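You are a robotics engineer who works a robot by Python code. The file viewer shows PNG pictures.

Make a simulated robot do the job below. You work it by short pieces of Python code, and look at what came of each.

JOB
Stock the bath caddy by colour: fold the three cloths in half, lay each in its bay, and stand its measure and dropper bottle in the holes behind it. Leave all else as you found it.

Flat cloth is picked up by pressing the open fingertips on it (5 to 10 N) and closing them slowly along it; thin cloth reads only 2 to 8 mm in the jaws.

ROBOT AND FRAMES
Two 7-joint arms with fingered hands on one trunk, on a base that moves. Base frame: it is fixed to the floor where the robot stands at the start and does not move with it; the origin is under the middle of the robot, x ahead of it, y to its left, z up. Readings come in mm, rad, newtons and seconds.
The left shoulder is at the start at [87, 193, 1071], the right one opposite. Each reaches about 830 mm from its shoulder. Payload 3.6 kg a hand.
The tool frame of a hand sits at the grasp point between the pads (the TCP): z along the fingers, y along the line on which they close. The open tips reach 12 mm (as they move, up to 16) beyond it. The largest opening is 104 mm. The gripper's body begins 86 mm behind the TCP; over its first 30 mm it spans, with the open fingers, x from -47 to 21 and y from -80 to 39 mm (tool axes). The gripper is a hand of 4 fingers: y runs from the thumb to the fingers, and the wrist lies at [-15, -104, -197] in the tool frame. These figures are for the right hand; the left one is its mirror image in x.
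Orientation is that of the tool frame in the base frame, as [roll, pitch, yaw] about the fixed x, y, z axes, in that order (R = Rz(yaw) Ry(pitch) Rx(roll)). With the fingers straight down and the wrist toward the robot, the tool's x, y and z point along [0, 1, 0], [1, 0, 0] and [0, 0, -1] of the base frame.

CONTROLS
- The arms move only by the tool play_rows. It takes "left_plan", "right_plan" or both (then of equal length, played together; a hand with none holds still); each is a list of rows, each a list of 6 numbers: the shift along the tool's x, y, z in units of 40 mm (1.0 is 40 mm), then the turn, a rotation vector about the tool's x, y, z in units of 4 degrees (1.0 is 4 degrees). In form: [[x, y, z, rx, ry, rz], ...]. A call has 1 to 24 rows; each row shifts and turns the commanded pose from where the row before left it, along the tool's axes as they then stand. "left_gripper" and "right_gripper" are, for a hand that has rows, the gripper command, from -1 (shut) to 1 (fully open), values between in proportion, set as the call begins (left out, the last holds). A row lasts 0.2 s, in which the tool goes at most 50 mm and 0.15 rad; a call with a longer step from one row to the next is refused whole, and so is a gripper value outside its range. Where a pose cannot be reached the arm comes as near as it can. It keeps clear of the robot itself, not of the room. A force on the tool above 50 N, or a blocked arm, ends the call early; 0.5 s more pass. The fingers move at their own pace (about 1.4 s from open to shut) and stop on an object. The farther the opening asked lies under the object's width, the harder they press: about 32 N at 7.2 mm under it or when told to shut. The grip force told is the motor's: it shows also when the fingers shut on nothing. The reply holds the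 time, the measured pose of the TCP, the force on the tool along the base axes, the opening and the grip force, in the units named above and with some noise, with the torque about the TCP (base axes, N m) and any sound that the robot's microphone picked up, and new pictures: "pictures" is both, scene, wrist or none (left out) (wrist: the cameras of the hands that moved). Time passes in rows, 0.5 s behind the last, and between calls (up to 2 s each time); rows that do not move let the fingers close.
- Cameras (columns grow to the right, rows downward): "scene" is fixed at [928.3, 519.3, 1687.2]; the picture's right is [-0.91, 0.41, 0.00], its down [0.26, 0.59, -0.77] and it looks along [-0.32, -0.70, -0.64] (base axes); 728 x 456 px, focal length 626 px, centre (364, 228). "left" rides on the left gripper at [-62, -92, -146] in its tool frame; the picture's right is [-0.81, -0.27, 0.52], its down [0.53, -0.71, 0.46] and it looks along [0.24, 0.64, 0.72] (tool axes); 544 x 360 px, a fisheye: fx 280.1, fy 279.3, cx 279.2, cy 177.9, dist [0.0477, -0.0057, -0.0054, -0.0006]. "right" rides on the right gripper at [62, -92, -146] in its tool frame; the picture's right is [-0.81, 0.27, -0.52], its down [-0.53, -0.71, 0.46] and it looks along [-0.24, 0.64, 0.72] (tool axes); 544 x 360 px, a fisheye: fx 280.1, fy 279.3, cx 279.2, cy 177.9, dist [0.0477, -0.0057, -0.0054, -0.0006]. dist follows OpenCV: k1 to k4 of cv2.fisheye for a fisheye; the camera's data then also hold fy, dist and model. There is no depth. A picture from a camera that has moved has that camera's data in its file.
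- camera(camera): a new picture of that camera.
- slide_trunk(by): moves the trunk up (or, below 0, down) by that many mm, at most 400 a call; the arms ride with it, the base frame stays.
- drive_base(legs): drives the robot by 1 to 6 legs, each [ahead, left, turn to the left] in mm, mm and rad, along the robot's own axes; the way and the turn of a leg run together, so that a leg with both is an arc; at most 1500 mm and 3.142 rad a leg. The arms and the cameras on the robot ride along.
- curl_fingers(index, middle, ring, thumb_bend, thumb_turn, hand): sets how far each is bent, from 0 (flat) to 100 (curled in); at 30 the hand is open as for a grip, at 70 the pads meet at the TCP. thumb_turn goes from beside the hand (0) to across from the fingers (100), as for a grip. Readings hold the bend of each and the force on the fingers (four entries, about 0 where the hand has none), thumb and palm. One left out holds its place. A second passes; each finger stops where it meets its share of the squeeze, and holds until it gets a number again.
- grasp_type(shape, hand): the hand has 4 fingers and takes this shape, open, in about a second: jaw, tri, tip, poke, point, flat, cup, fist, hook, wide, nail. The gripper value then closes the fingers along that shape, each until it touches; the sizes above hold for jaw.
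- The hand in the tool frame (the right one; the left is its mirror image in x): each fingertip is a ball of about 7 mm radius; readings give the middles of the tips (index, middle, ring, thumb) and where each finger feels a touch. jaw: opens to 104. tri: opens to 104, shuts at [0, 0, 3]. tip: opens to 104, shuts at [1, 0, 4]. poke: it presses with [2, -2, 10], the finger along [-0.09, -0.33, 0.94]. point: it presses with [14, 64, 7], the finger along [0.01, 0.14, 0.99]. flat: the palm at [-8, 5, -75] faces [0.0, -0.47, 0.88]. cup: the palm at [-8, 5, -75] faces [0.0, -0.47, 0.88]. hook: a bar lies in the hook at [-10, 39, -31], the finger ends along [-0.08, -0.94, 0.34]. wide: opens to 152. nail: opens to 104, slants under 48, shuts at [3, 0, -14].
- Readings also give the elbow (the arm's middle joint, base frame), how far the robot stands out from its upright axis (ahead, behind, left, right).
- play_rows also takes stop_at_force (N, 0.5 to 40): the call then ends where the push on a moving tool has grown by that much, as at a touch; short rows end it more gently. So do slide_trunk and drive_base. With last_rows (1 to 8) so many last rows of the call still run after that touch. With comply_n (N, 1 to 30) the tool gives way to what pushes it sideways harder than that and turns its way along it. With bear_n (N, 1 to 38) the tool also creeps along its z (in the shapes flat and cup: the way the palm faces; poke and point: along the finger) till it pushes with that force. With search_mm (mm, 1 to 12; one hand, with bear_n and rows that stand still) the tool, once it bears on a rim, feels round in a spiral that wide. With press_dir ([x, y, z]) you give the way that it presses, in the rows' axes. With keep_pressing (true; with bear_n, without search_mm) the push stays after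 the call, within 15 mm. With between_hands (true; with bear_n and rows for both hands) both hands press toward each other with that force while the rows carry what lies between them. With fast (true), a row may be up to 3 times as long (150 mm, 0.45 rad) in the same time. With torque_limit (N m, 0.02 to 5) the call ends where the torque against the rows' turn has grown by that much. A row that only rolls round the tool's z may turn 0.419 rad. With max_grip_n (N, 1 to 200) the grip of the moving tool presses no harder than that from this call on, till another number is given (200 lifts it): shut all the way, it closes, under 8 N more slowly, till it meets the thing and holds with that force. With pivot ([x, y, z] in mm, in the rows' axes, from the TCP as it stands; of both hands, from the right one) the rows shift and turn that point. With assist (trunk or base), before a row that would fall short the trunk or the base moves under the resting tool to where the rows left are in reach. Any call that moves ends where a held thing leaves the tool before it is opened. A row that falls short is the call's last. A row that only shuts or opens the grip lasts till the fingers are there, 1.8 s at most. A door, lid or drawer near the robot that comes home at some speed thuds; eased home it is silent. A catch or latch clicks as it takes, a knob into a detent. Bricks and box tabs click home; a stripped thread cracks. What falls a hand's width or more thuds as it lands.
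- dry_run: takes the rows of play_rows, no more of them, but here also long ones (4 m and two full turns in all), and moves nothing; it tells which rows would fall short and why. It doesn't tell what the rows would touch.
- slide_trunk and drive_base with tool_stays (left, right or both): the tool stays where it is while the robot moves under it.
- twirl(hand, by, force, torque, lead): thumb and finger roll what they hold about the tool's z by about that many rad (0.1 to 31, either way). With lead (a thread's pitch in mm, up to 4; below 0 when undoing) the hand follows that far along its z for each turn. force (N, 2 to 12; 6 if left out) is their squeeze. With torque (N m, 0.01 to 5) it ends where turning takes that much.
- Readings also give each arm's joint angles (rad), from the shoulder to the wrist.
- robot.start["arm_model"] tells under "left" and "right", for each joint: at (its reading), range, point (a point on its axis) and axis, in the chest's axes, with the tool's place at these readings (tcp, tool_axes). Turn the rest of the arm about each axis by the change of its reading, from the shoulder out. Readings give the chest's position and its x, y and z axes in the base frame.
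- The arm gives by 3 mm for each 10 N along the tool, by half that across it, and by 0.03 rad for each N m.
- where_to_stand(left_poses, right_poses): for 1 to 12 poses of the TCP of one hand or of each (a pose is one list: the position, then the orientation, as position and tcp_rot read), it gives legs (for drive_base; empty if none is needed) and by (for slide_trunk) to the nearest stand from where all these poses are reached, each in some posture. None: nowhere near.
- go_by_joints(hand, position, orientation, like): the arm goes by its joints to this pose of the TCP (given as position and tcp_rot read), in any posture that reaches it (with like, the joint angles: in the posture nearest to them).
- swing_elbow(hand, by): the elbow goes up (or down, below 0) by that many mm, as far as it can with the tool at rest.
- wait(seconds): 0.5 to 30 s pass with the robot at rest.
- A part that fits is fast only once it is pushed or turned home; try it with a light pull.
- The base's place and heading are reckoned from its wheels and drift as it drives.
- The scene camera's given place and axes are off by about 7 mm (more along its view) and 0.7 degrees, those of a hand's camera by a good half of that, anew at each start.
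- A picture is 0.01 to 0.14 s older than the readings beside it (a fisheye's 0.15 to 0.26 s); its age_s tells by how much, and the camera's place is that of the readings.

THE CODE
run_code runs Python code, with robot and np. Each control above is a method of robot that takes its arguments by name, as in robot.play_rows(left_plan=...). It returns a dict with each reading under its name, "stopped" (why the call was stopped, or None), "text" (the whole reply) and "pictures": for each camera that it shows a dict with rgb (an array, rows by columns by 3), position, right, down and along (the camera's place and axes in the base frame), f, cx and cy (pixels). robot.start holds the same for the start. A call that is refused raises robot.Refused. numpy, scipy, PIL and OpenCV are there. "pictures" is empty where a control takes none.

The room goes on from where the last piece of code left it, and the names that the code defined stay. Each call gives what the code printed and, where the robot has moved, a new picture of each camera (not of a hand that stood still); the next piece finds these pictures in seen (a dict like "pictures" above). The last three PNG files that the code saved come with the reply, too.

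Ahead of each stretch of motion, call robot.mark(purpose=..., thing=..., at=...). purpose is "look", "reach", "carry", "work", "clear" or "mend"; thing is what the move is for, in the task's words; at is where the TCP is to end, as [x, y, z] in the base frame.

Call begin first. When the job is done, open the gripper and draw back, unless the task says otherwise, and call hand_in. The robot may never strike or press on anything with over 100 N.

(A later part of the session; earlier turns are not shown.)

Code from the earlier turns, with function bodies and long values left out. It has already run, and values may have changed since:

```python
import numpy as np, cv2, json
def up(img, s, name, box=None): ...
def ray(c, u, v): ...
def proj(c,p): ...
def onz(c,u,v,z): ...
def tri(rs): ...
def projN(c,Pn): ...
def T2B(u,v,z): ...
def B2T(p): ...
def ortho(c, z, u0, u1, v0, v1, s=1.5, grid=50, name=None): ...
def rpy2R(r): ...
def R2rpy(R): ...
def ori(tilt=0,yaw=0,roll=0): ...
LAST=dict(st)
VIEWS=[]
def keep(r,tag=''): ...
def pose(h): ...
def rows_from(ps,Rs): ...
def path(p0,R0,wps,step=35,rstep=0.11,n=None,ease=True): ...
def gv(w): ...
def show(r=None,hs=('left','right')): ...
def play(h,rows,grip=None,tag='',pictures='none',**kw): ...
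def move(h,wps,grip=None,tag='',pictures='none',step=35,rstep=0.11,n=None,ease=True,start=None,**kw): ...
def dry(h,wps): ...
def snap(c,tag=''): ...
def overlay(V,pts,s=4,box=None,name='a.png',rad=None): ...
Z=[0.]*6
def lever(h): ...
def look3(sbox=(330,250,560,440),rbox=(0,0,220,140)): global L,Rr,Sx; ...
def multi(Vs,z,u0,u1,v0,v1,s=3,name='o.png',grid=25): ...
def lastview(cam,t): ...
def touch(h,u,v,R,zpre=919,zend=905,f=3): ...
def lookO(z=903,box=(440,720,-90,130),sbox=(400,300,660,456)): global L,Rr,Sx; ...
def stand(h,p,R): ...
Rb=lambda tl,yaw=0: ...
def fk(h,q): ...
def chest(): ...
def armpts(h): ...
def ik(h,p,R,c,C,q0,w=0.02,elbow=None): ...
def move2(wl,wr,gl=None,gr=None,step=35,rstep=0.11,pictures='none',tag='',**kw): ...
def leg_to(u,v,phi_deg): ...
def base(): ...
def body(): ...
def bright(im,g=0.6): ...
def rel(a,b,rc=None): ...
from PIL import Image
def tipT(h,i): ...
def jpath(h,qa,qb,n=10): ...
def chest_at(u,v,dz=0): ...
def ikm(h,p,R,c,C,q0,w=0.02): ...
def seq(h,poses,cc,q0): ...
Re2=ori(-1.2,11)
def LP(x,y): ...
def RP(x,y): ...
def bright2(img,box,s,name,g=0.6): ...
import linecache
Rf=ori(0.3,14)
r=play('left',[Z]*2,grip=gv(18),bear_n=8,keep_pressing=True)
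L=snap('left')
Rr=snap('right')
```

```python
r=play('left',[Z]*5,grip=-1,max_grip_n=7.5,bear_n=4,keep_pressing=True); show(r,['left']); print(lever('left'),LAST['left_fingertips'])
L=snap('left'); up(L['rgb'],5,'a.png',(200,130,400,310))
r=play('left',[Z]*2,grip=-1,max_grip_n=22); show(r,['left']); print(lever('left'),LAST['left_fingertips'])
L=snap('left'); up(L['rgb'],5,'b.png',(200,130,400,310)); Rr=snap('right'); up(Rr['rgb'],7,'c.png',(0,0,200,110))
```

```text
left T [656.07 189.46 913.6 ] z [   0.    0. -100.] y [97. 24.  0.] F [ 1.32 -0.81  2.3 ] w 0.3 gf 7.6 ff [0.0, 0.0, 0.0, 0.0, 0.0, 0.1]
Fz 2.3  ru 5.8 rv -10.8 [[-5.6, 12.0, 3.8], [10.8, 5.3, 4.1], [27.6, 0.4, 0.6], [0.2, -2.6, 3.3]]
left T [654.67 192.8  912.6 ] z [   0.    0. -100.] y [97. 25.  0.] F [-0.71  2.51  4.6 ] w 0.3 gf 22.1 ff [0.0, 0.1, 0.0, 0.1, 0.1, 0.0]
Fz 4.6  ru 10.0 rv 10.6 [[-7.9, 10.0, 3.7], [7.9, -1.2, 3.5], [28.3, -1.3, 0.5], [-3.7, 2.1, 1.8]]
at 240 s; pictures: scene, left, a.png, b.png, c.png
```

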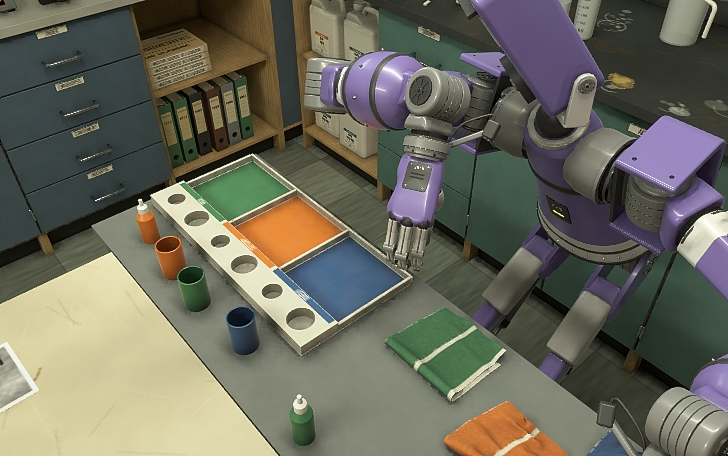

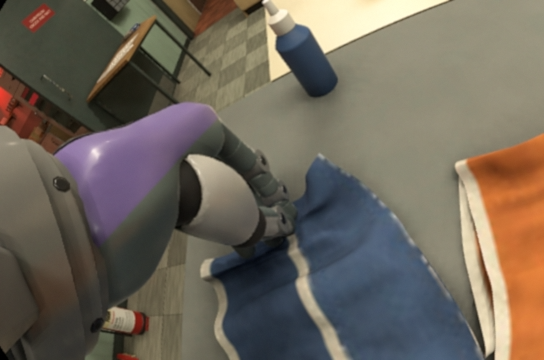

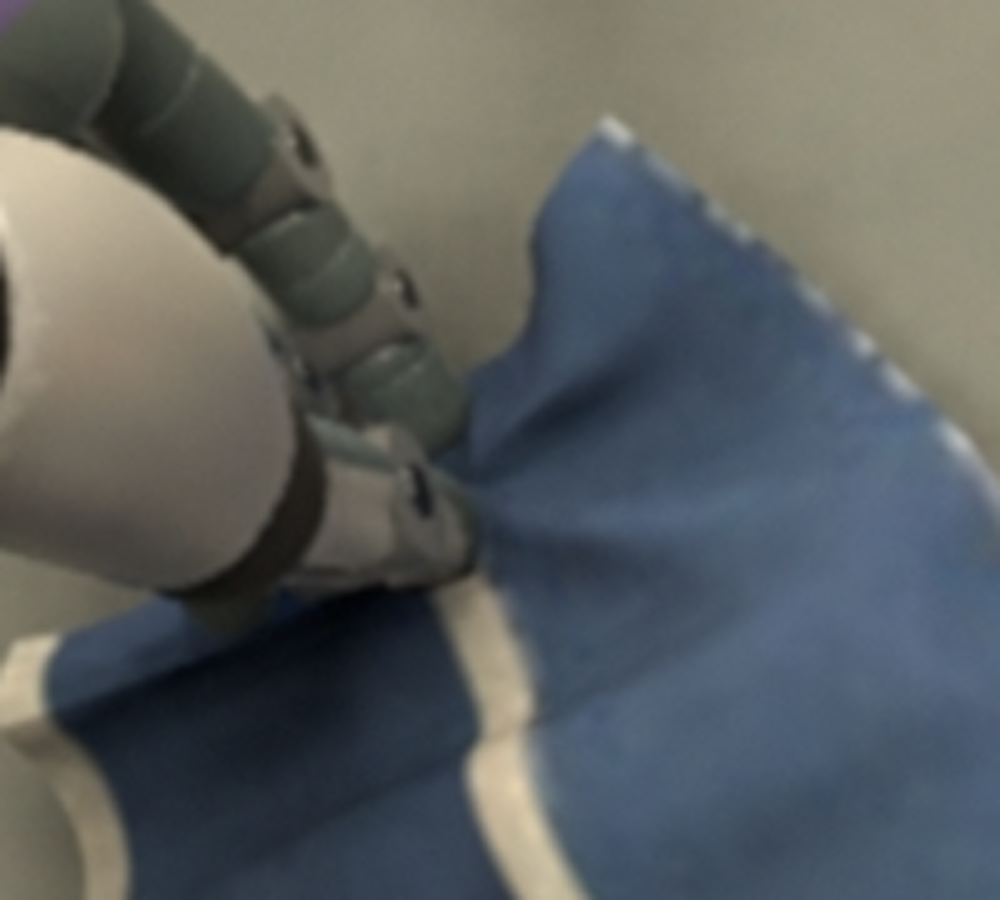

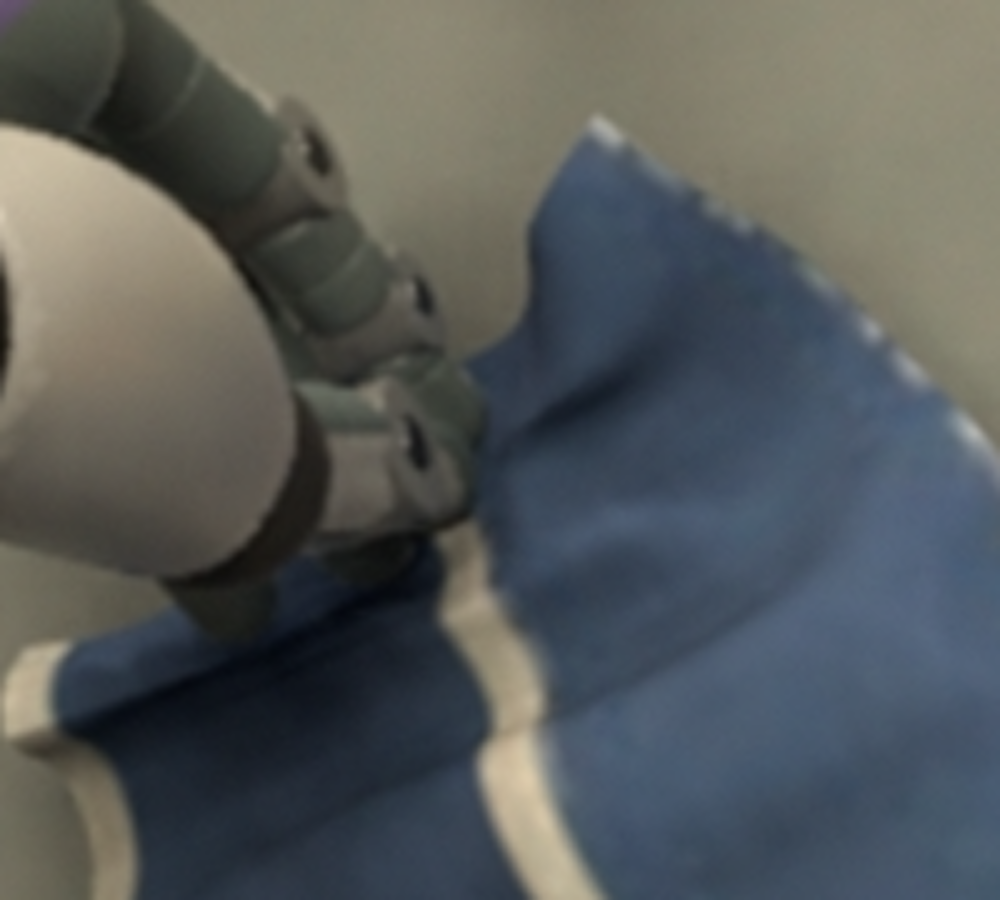

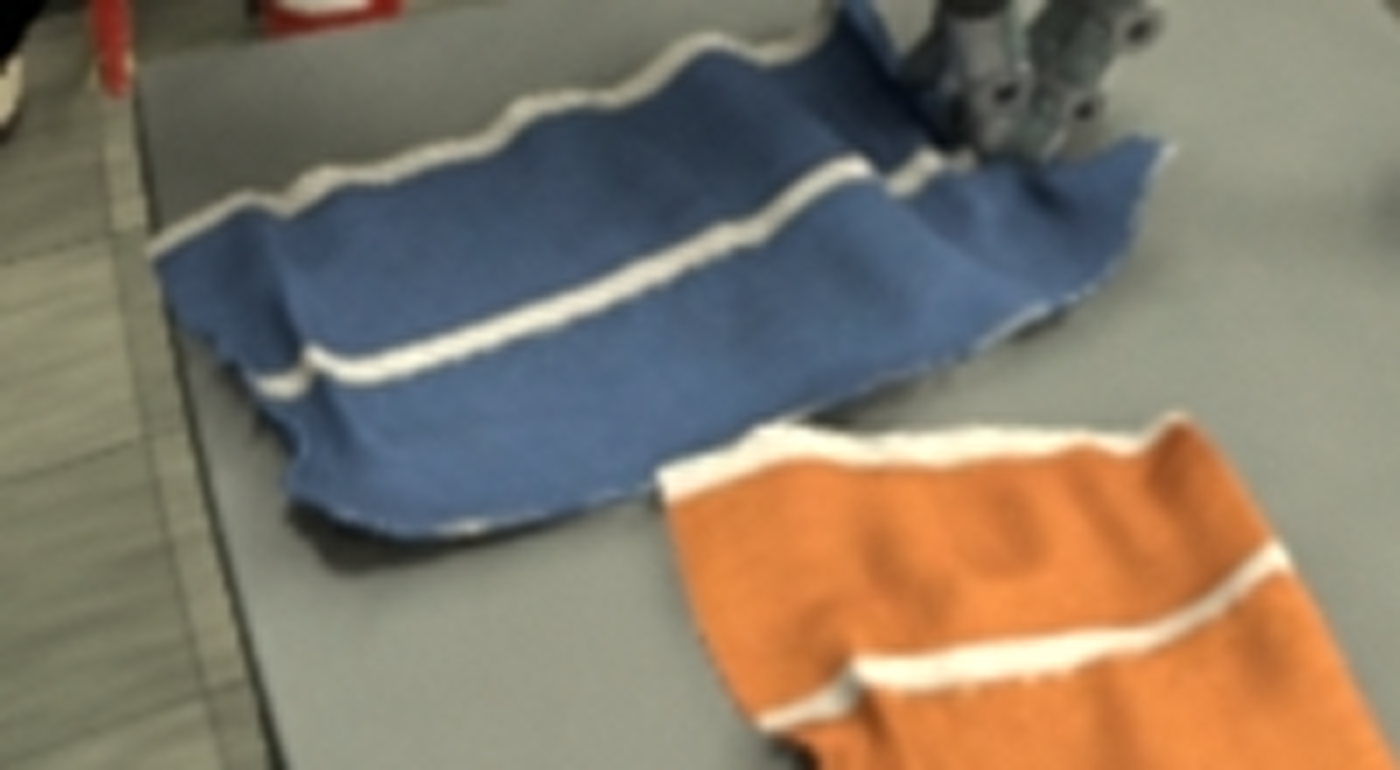

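```python
r=move('left',[(T2B(652,192,932),ori(1,14))],step=6,ease=False); show(r,['left']); print(LAST['left_fingertips'])
L=snap('left'); up(L['rgb'],4,'b.png',(160,100,440,360)); Rr=snap('right'); up(Rr['rgb'],7,'c.png',(0,0,200,110)); multi([L,Rr],903,430,740,70,310,s=2.8)
```

```text
left T [652.35 189.95 930.  ] z [   1.    0. -100.] y [97. 24.  1.] F [-0.1   0.03  0.  ] w 0.3 gf 22.1 ff [0.0, 0.0, 0.1, 0.0, 0.0, 0.0]
[[-7.9, 10.0, 3.7], [7.9, -1.2, 3.5], [27.9, 0.2, -0.2], [-2.4, 2.7, 0.0]]
at 241 s; pictures: scene, left, b.png, c.png, o.png
```

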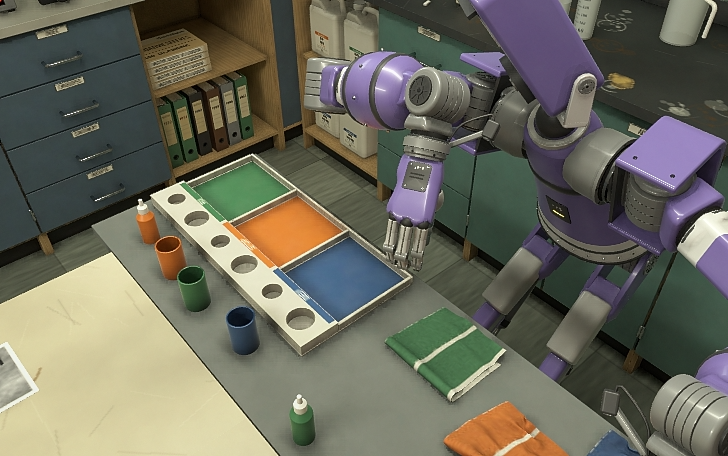

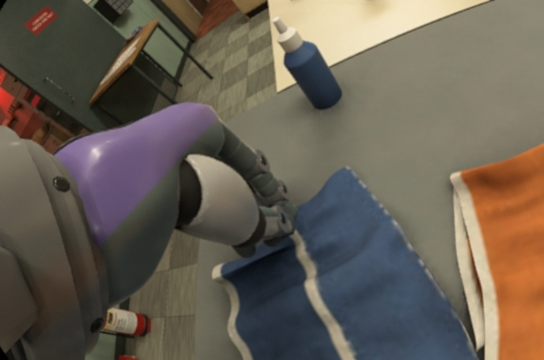

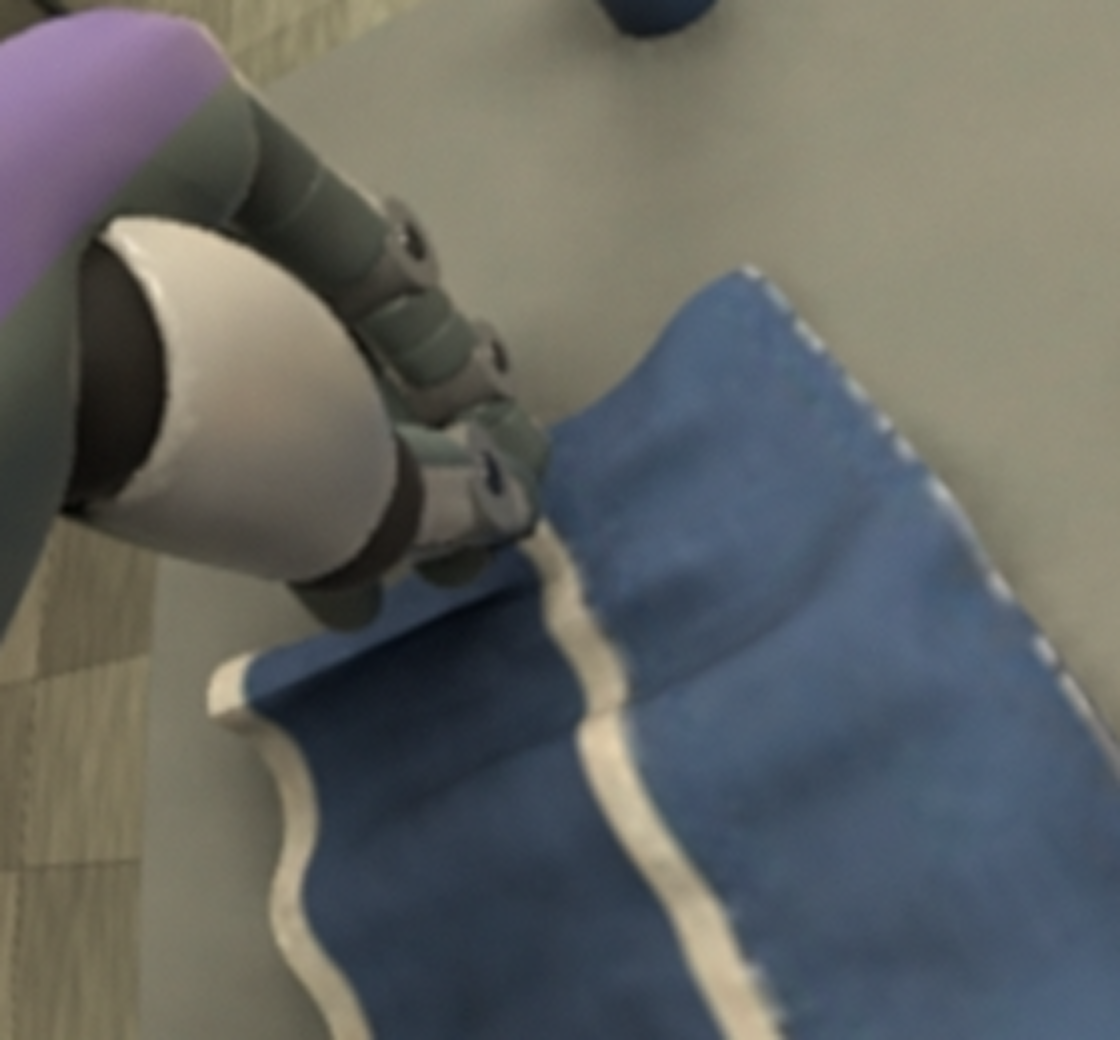

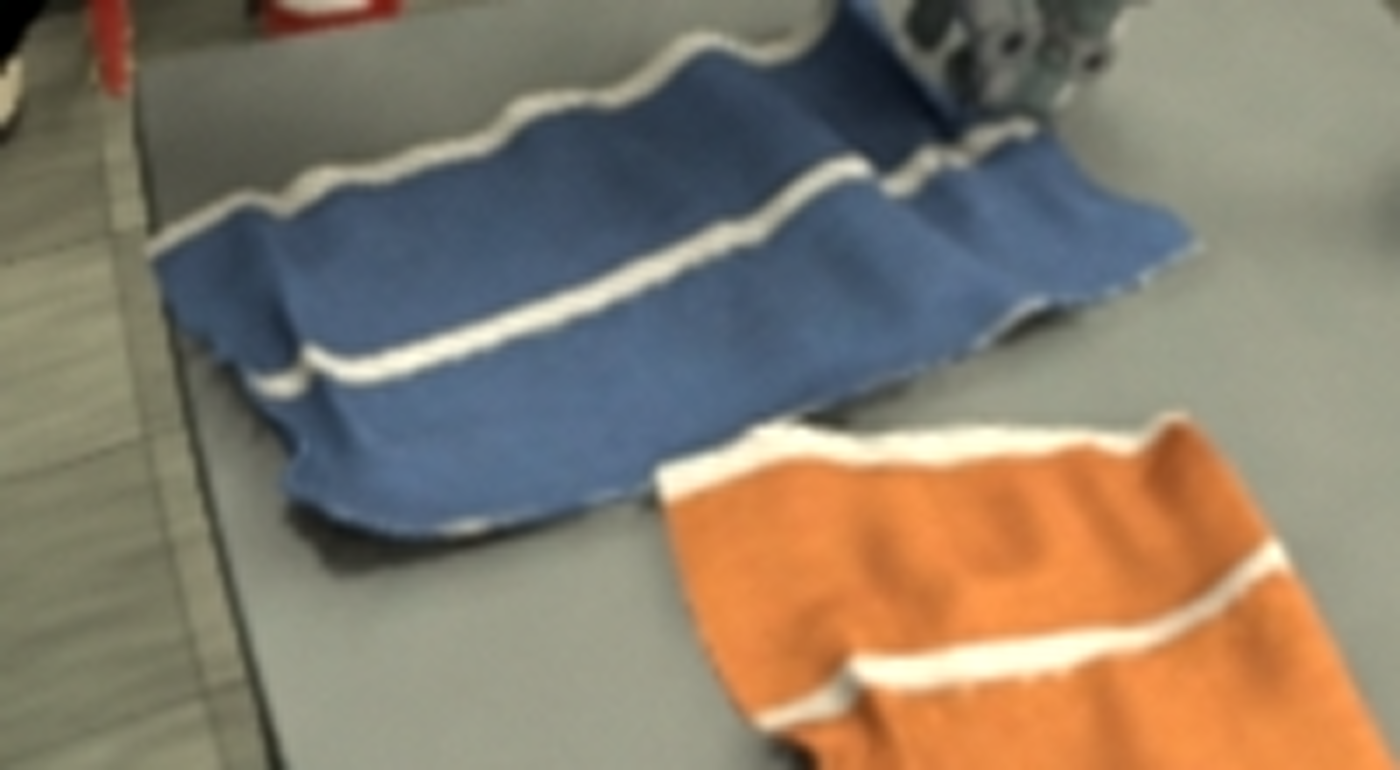

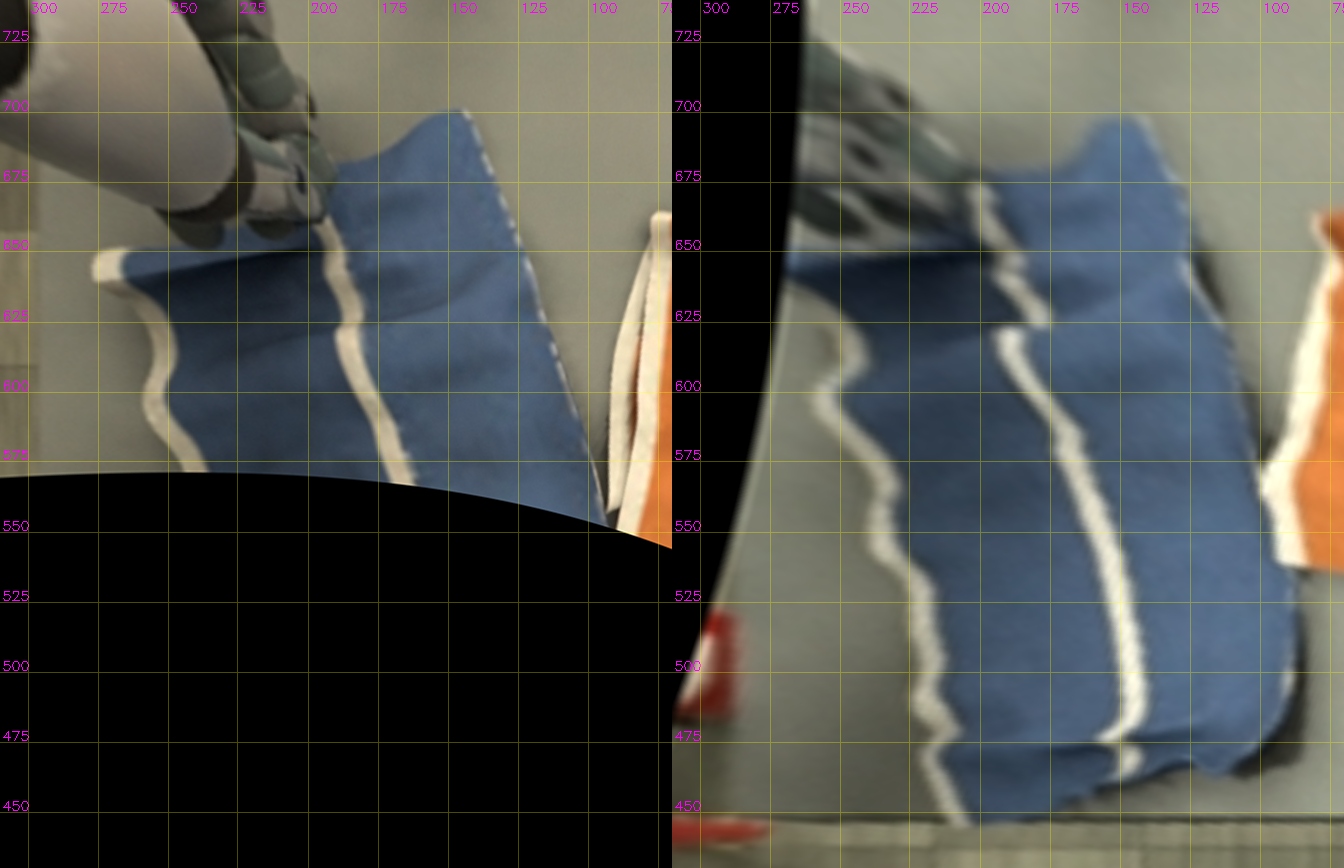

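```python
LV=[v for v in VIEWS if v['cam']=='left' and 48<v['clock']<112]
seen_t=[];sel=[]
for v in LV:
    if not seen_t or v['clock']-seen_t[-1]>0.3: sel.append(v); seen_t.append(v['clock'])
    else: sel[-1]=v
print([(round(v['clock'],1),v['tag']) for v in sel])
sel=[v for v in sel if v['clock']<58 or v['clock']>75]
ims=[cv2.putText(np.ascontiguousarray(v['rgb'][70:360,130:450]),'%.0f'%v['clock'],(5,20),0,0.7,(255,255,0),2) for v in sel[:24]]
while len(ims)%6: ims.append(ims[0]*0)
Image.fromarray(np.vstack([np.hstack(ims[i:i+6]) for i in range(0,len(ims),6)])).save('a.png')
for v in sel: print(round(v['clock'],1),np.round(B2T(v['tcp'])),np.round(v['tips'][[0,1,3]],1).tolist())
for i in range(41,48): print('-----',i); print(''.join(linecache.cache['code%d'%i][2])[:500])
```

```text
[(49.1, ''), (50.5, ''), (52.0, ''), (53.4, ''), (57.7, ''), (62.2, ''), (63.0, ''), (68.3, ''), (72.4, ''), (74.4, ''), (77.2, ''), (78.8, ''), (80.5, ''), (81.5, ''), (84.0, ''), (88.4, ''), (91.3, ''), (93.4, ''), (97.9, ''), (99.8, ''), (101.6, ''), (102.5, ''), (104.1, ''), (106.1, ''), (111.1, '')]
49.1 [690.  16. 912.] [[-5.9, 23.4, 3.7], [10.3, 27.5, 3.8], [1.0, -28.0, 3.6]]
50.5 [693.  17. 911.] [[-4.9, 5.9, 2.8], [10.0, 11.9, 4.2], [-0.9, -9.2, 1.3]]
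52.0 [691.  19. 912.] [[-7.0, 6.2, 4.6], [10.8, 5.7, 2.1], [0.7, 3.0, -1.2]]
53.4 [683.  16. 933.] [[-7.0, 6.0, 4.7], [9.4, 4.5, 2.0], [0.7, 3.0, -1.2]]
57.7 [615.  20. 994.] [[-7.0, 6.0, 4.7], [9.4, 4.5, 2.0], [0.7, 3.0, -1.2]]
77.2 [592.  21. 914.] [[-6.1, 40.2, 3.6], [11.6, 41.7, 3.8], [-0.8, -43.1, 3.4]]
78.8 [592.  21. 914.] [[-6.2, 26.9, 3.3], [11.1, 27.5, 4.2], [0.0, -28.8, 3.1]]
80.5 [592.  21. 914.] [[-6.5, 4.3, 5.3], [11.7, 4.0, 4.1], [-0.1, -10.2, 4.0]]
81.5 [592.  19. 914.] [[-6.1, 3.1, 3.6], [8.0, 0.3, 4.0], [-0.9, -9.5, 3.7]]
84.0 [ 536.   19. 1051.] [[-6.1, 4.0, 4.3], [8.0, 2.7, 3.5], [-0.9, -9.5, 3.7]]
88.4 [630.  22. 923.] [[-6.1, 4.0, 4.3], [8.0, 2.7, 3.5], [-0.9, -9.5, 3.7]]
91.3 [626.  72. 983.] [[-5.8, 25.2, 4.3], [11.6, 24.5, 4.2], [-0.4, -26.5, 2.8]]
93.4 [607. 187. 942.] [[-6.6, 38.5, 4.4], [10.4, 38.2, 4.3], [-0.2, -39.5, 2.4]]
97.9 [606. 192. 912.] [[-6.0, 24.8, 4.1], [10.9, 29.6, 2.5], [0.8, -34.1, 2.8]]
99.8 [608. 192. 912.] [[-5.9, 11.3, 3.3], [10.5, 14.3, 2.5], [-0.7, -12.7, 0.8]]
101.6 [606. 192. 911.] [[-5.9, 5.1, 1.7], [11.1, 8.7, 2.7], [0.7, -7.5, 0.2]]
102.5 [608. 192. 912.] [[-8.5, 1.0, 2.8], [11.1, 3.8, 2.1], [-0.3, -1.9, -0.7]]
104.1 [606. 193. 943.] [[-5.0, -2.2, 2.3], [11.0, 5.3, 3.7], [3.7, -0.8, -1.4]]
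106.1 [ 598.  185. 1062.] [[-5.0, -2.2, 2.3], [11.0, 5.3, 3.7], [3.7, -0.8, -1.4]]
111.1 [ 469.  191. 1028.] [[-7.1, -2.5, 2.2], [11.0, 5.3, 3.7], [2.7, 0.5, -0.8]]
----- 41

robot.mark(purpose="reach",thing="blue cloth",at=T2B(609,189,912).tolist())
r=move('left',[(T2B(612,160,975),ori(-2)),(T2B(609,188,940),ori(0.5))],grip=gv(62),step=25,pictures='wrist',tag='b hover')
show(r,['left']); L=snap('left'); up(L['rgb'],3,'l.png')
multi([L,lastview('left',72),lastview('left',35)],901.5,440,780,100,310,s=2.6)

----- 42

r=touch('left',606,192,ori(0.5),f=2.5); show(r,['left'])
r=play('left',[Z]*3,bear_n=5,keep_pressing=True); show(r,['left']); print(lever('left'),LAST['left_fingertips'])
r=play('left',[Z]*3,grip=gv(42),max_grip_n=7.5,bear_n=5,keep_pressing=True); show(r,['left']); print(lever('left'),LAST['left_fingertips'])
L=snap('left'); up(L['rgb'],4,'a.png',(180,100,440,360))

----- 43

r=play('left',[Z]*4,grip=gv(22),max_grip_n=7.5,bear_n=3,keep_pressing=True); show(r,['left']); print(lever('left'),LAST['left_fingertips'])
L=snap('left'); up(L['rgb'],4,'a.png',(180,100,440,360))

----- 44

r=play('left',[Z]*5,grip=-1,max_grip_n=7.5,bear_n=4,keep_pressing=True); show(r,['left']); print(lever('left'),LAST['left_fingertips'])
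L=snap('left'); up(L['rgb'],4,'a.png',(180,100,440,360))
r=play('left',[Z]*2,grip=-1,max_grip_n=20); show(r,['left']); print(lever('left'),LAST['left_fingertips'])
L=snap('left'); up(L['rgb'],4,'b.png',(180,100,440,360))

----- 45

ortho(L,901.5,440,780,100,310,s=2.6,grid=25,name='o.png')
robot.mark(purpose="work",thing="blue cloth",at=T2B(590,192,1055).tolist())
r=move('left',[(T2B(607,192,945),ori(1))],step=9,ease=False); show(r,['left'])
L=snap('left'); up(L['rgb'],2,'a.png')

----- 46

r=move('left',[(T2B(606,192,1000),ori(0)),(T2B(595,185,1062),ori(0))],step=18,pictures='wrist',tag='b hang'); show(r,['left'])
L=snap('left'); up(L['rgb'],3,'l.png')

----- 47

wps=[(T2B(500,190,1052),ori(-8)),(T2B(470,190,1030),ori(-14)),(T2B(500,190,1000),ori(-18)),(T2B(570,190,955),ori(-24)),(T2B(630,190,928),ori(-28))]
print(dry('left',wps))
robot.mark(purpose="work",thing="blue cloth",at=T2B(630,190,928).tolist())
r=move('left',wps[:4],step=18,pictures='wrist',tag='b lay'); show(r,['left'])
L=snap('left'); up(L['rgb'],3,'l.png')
at 241 s; pictures: a.png
```

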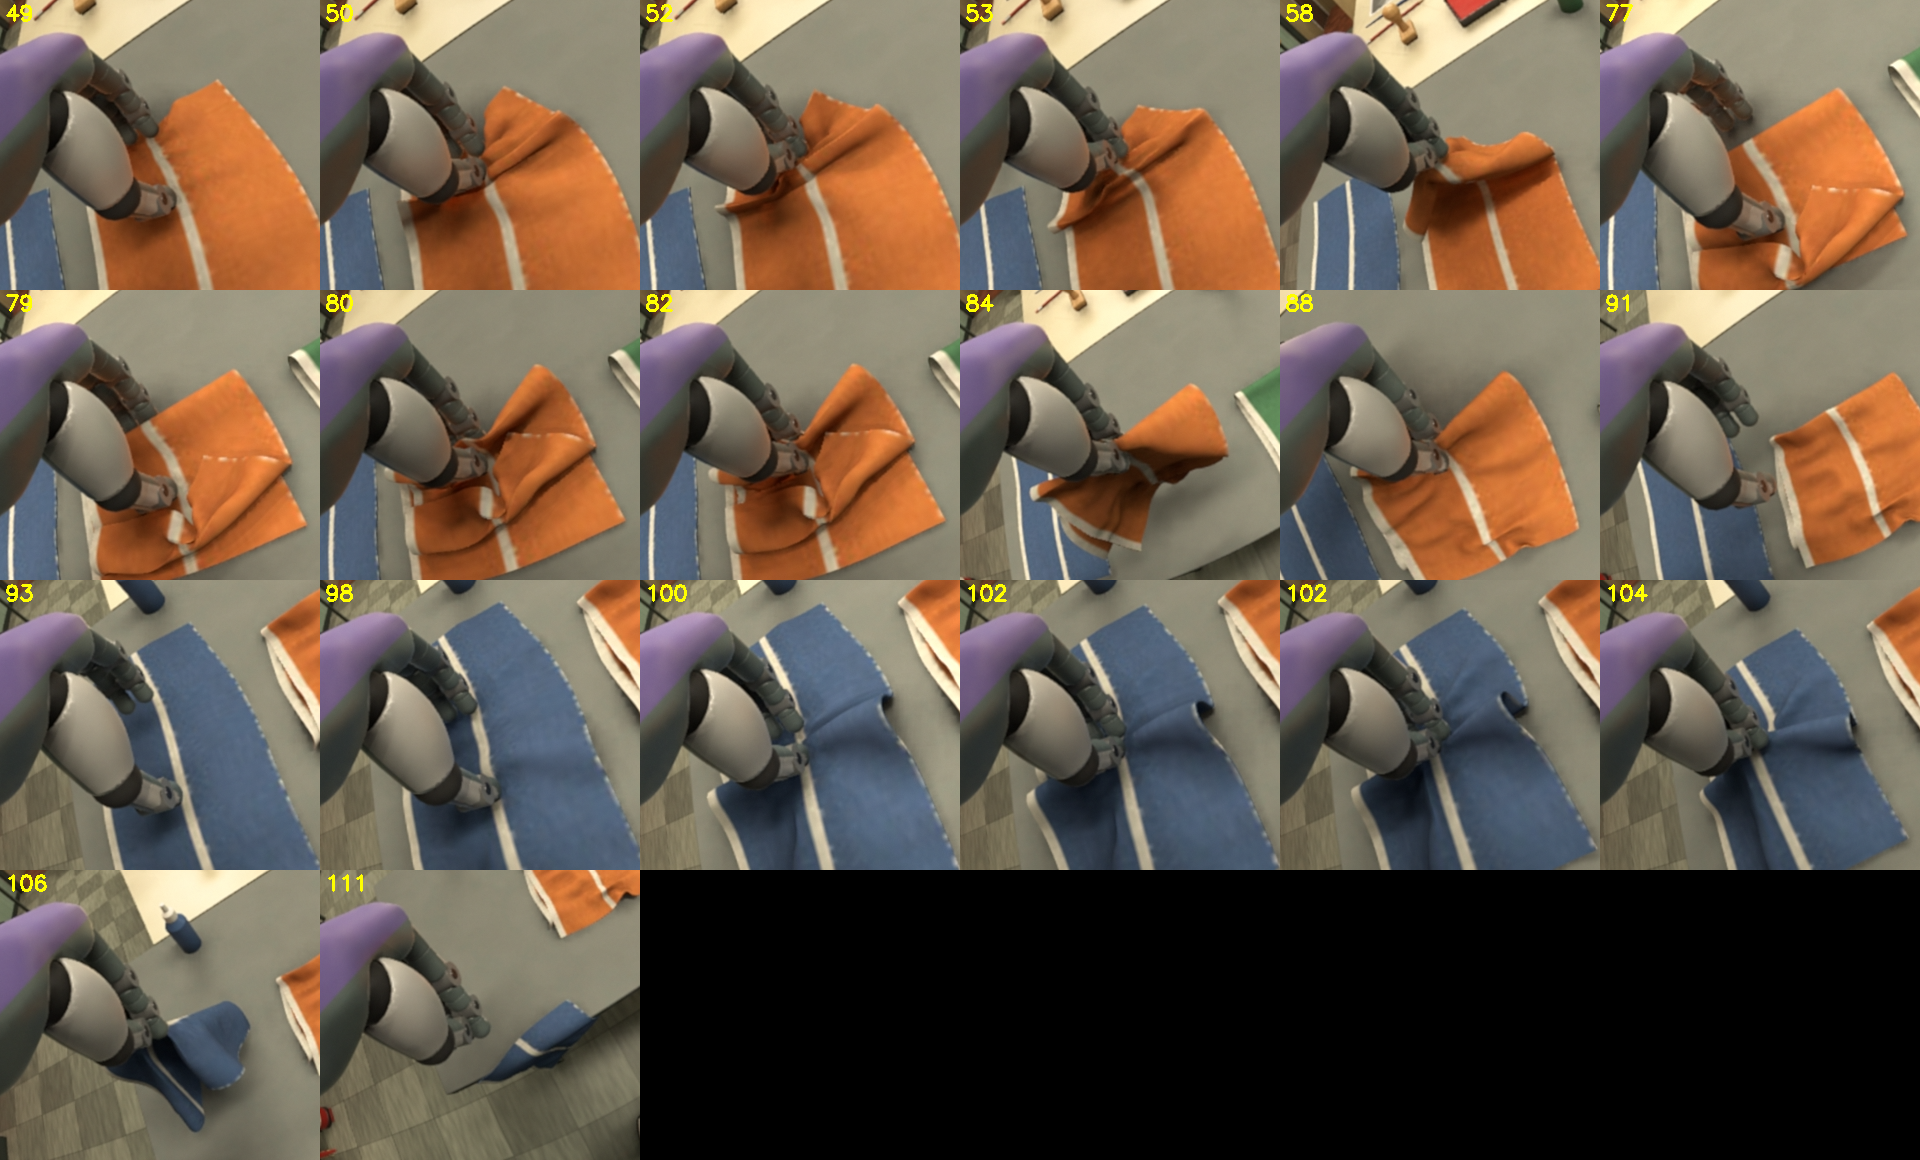

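```python
Rm=ori(0.4,15)
robot.mark(purpose="reach",thing="blue cloth",at=list(map(float,T2B(569,168,912))))
r=move('left',[(T2B(625,184,948),ori(0.6,14.5)),(T2B(571,168,940),Rm)],grip=1,max_grip_n=200,step=14)
show(r,['left']); print([tipT('left',i) for i in range(4)])
L=snap('left'); up(L['rgb'],2.5,'b.png'); Rr=snap('right'); up(Rr['rgb'],7,'c.png',(0,0,200,110)); multi([L,Rr],903,430,740,70,310,s=2.8)
```

```text
left T [571.45 168.47 938.9 ] z [   1.    0. -100.] y [97. 25.  1.] F [ 0.33 -0.31  0.1 ] w 98.3 gf 0.0 ff [0.0, 0.1, 0.0, 0.0, 0.0, 0.1]
[array([629.62, 177.71, 936.41]), array([625.74, 193.85, 935.5 ]), array([622.85, 210.36, 939.59]), array([513.68, 153.44, 937.39])]
at 244 s; pictures: scene, left, b.png, c.png, o.png
```

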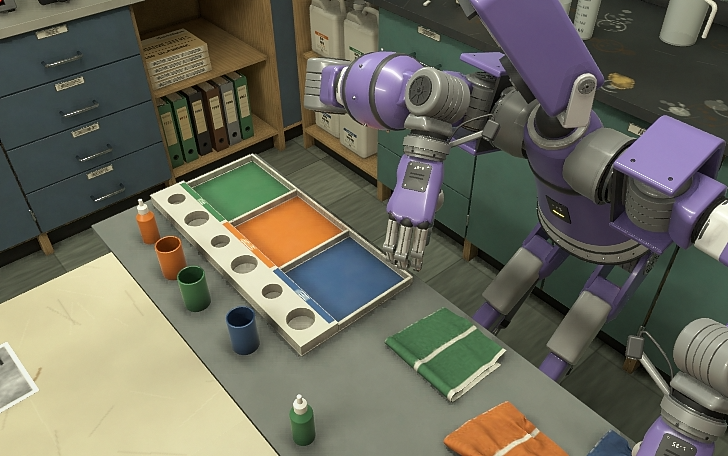

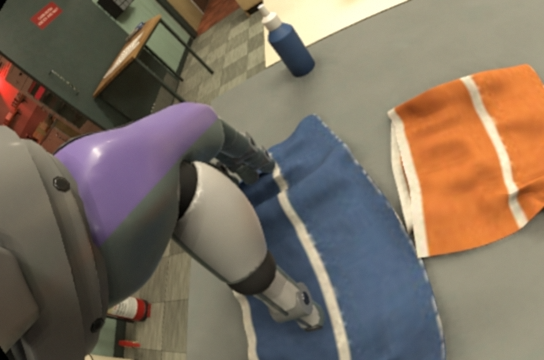

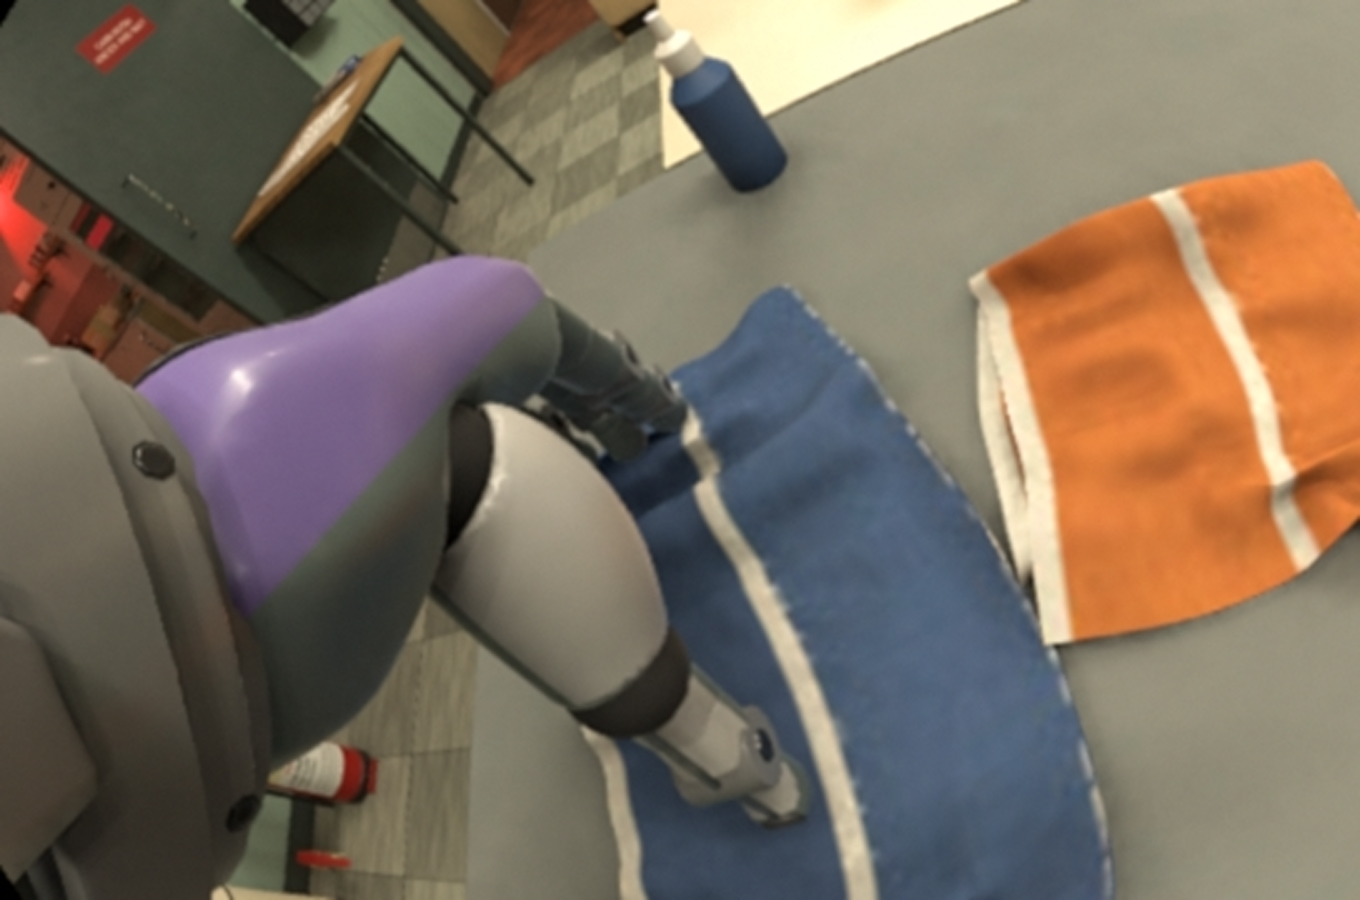

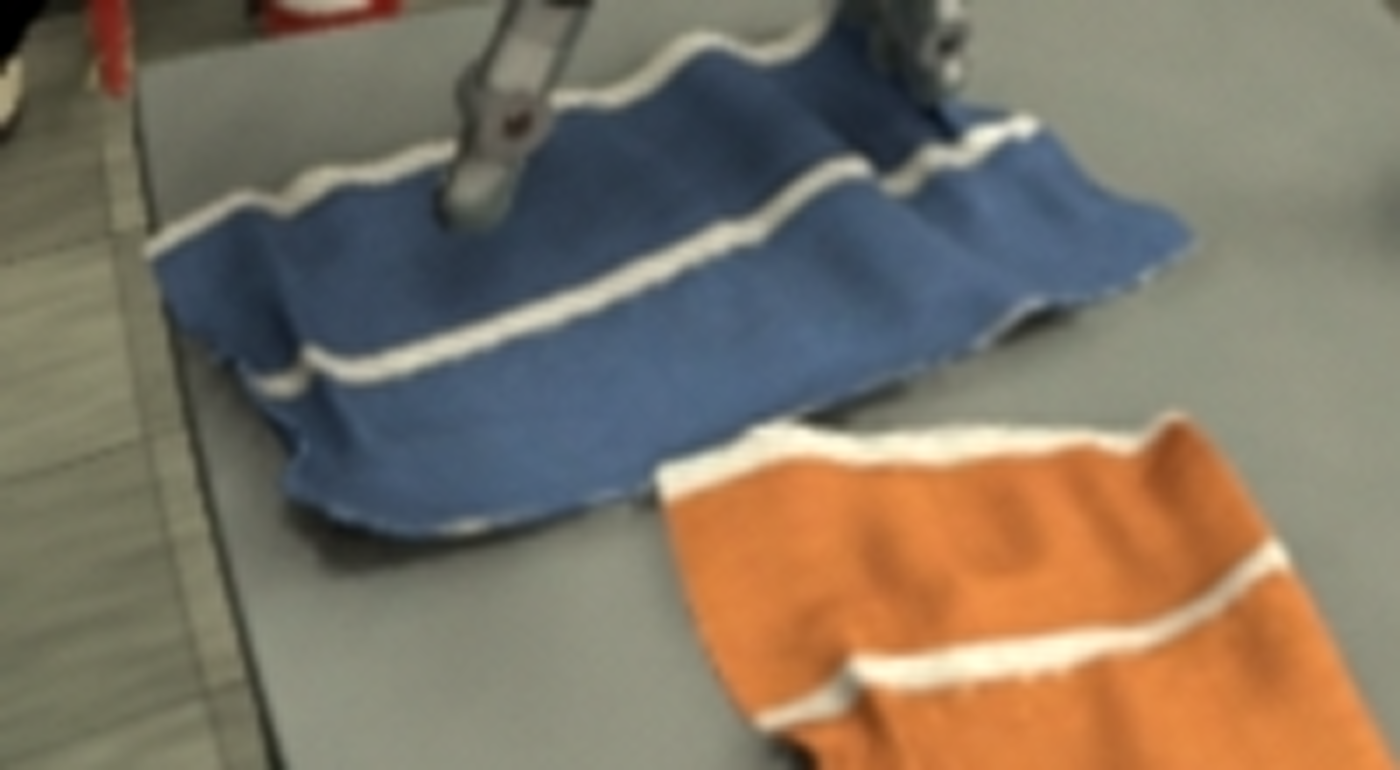

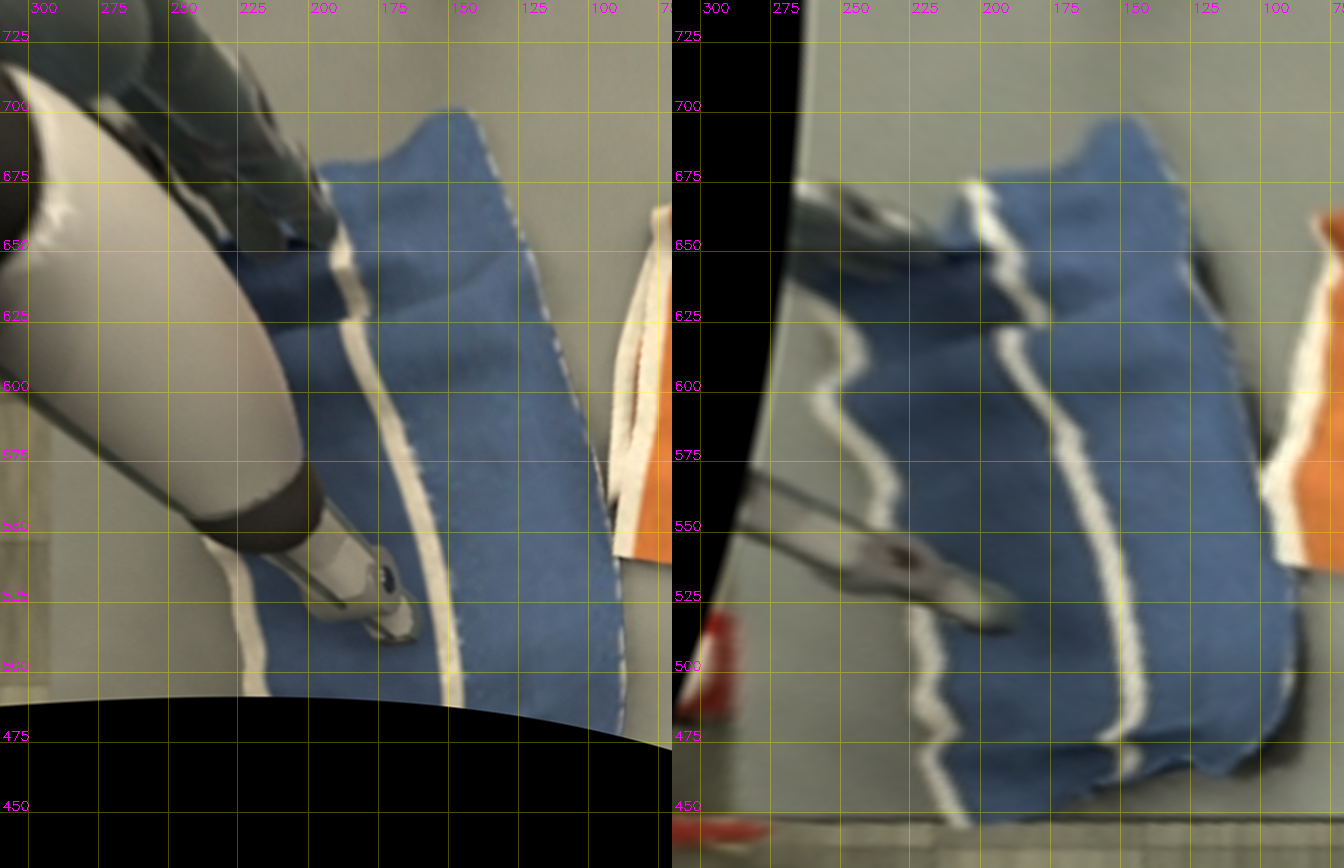

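```python
r=touch('left',568.3,166,Rm,zpre=920,zend=905,f=2.5); show(r,['left'])
r=play('left',[Z]*3,bear_n=5,keep_pressing=True); show(r,['left']); print(lever('left'),LAST['left_fingertips'])
robot.mark(purpose="work",thing="blue cloth",at=list(map(float,T2B(568,166,912))))
r=play('left',[Z]*6,grip=gv(60),max_grip_n=7.5,bear_n=5,keep_pressing=True); show(r,['left']); print(lever('left'),LAST['left_fingertips'])
L=snap('left'); up(L['rgb'],2.5,'b.png'); Rr=snap('right'); up(Rr['rgb'],7,'c.png',(0,0,200,110)); multi([L,Rr],903,430,740,70,310,s=2.8)
```

```text
STOPPED: stopped in row 6 (left hand): the force on the tool changed by as much as was asked; the commanded pose now lies on the row's line, as far along as the tool got
left T [567.95 165.13 910.9 ] z [   1.    0. -100.] y [97. 26.  1.] F [0.02 0.41 0.9 ] w 98.3 gf 0.1 ff [0.0, 0.0, 0.0, 0.0, 0.0, 0.1]
left T [568.82 165.6  912.  ] z [   2.    0. -100.] y [97. 26.  2.] F [-0.94 -0.35  4.8 ] w 98.0 gf 0.0 ff [0.1, 0.0, 0.0, 0.0, 0.0, 0.0]
Fz 4.8  ru 40.9 rv 20.4 [[-5.7, 58.6, 3.0], [11.0, 58.9, 3.4], [27.6, 60.3, -0.2], [0.0, -59.7, 1.0]]
left T [569.42 165.52 912.3 ] z [   1.   -0. -100.] y [97. 26.  1.] F [ 0.27 -0.5   4.3 ] w 54.1 gf 4.3 ff [0.0, 0.0, 0.0, 0.1, 0.0, 0.0]
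Fz 4.3  ru 8.7 rv 4.7 [[-5.6, 31.4, 4.3], [11.1, 41.7, 4.1], [28.4, 35.2, 0.6], [0.1, -30.2, 3.3]]
at 249 s; pictures: scene, left, b.png, c.png, o.png
```

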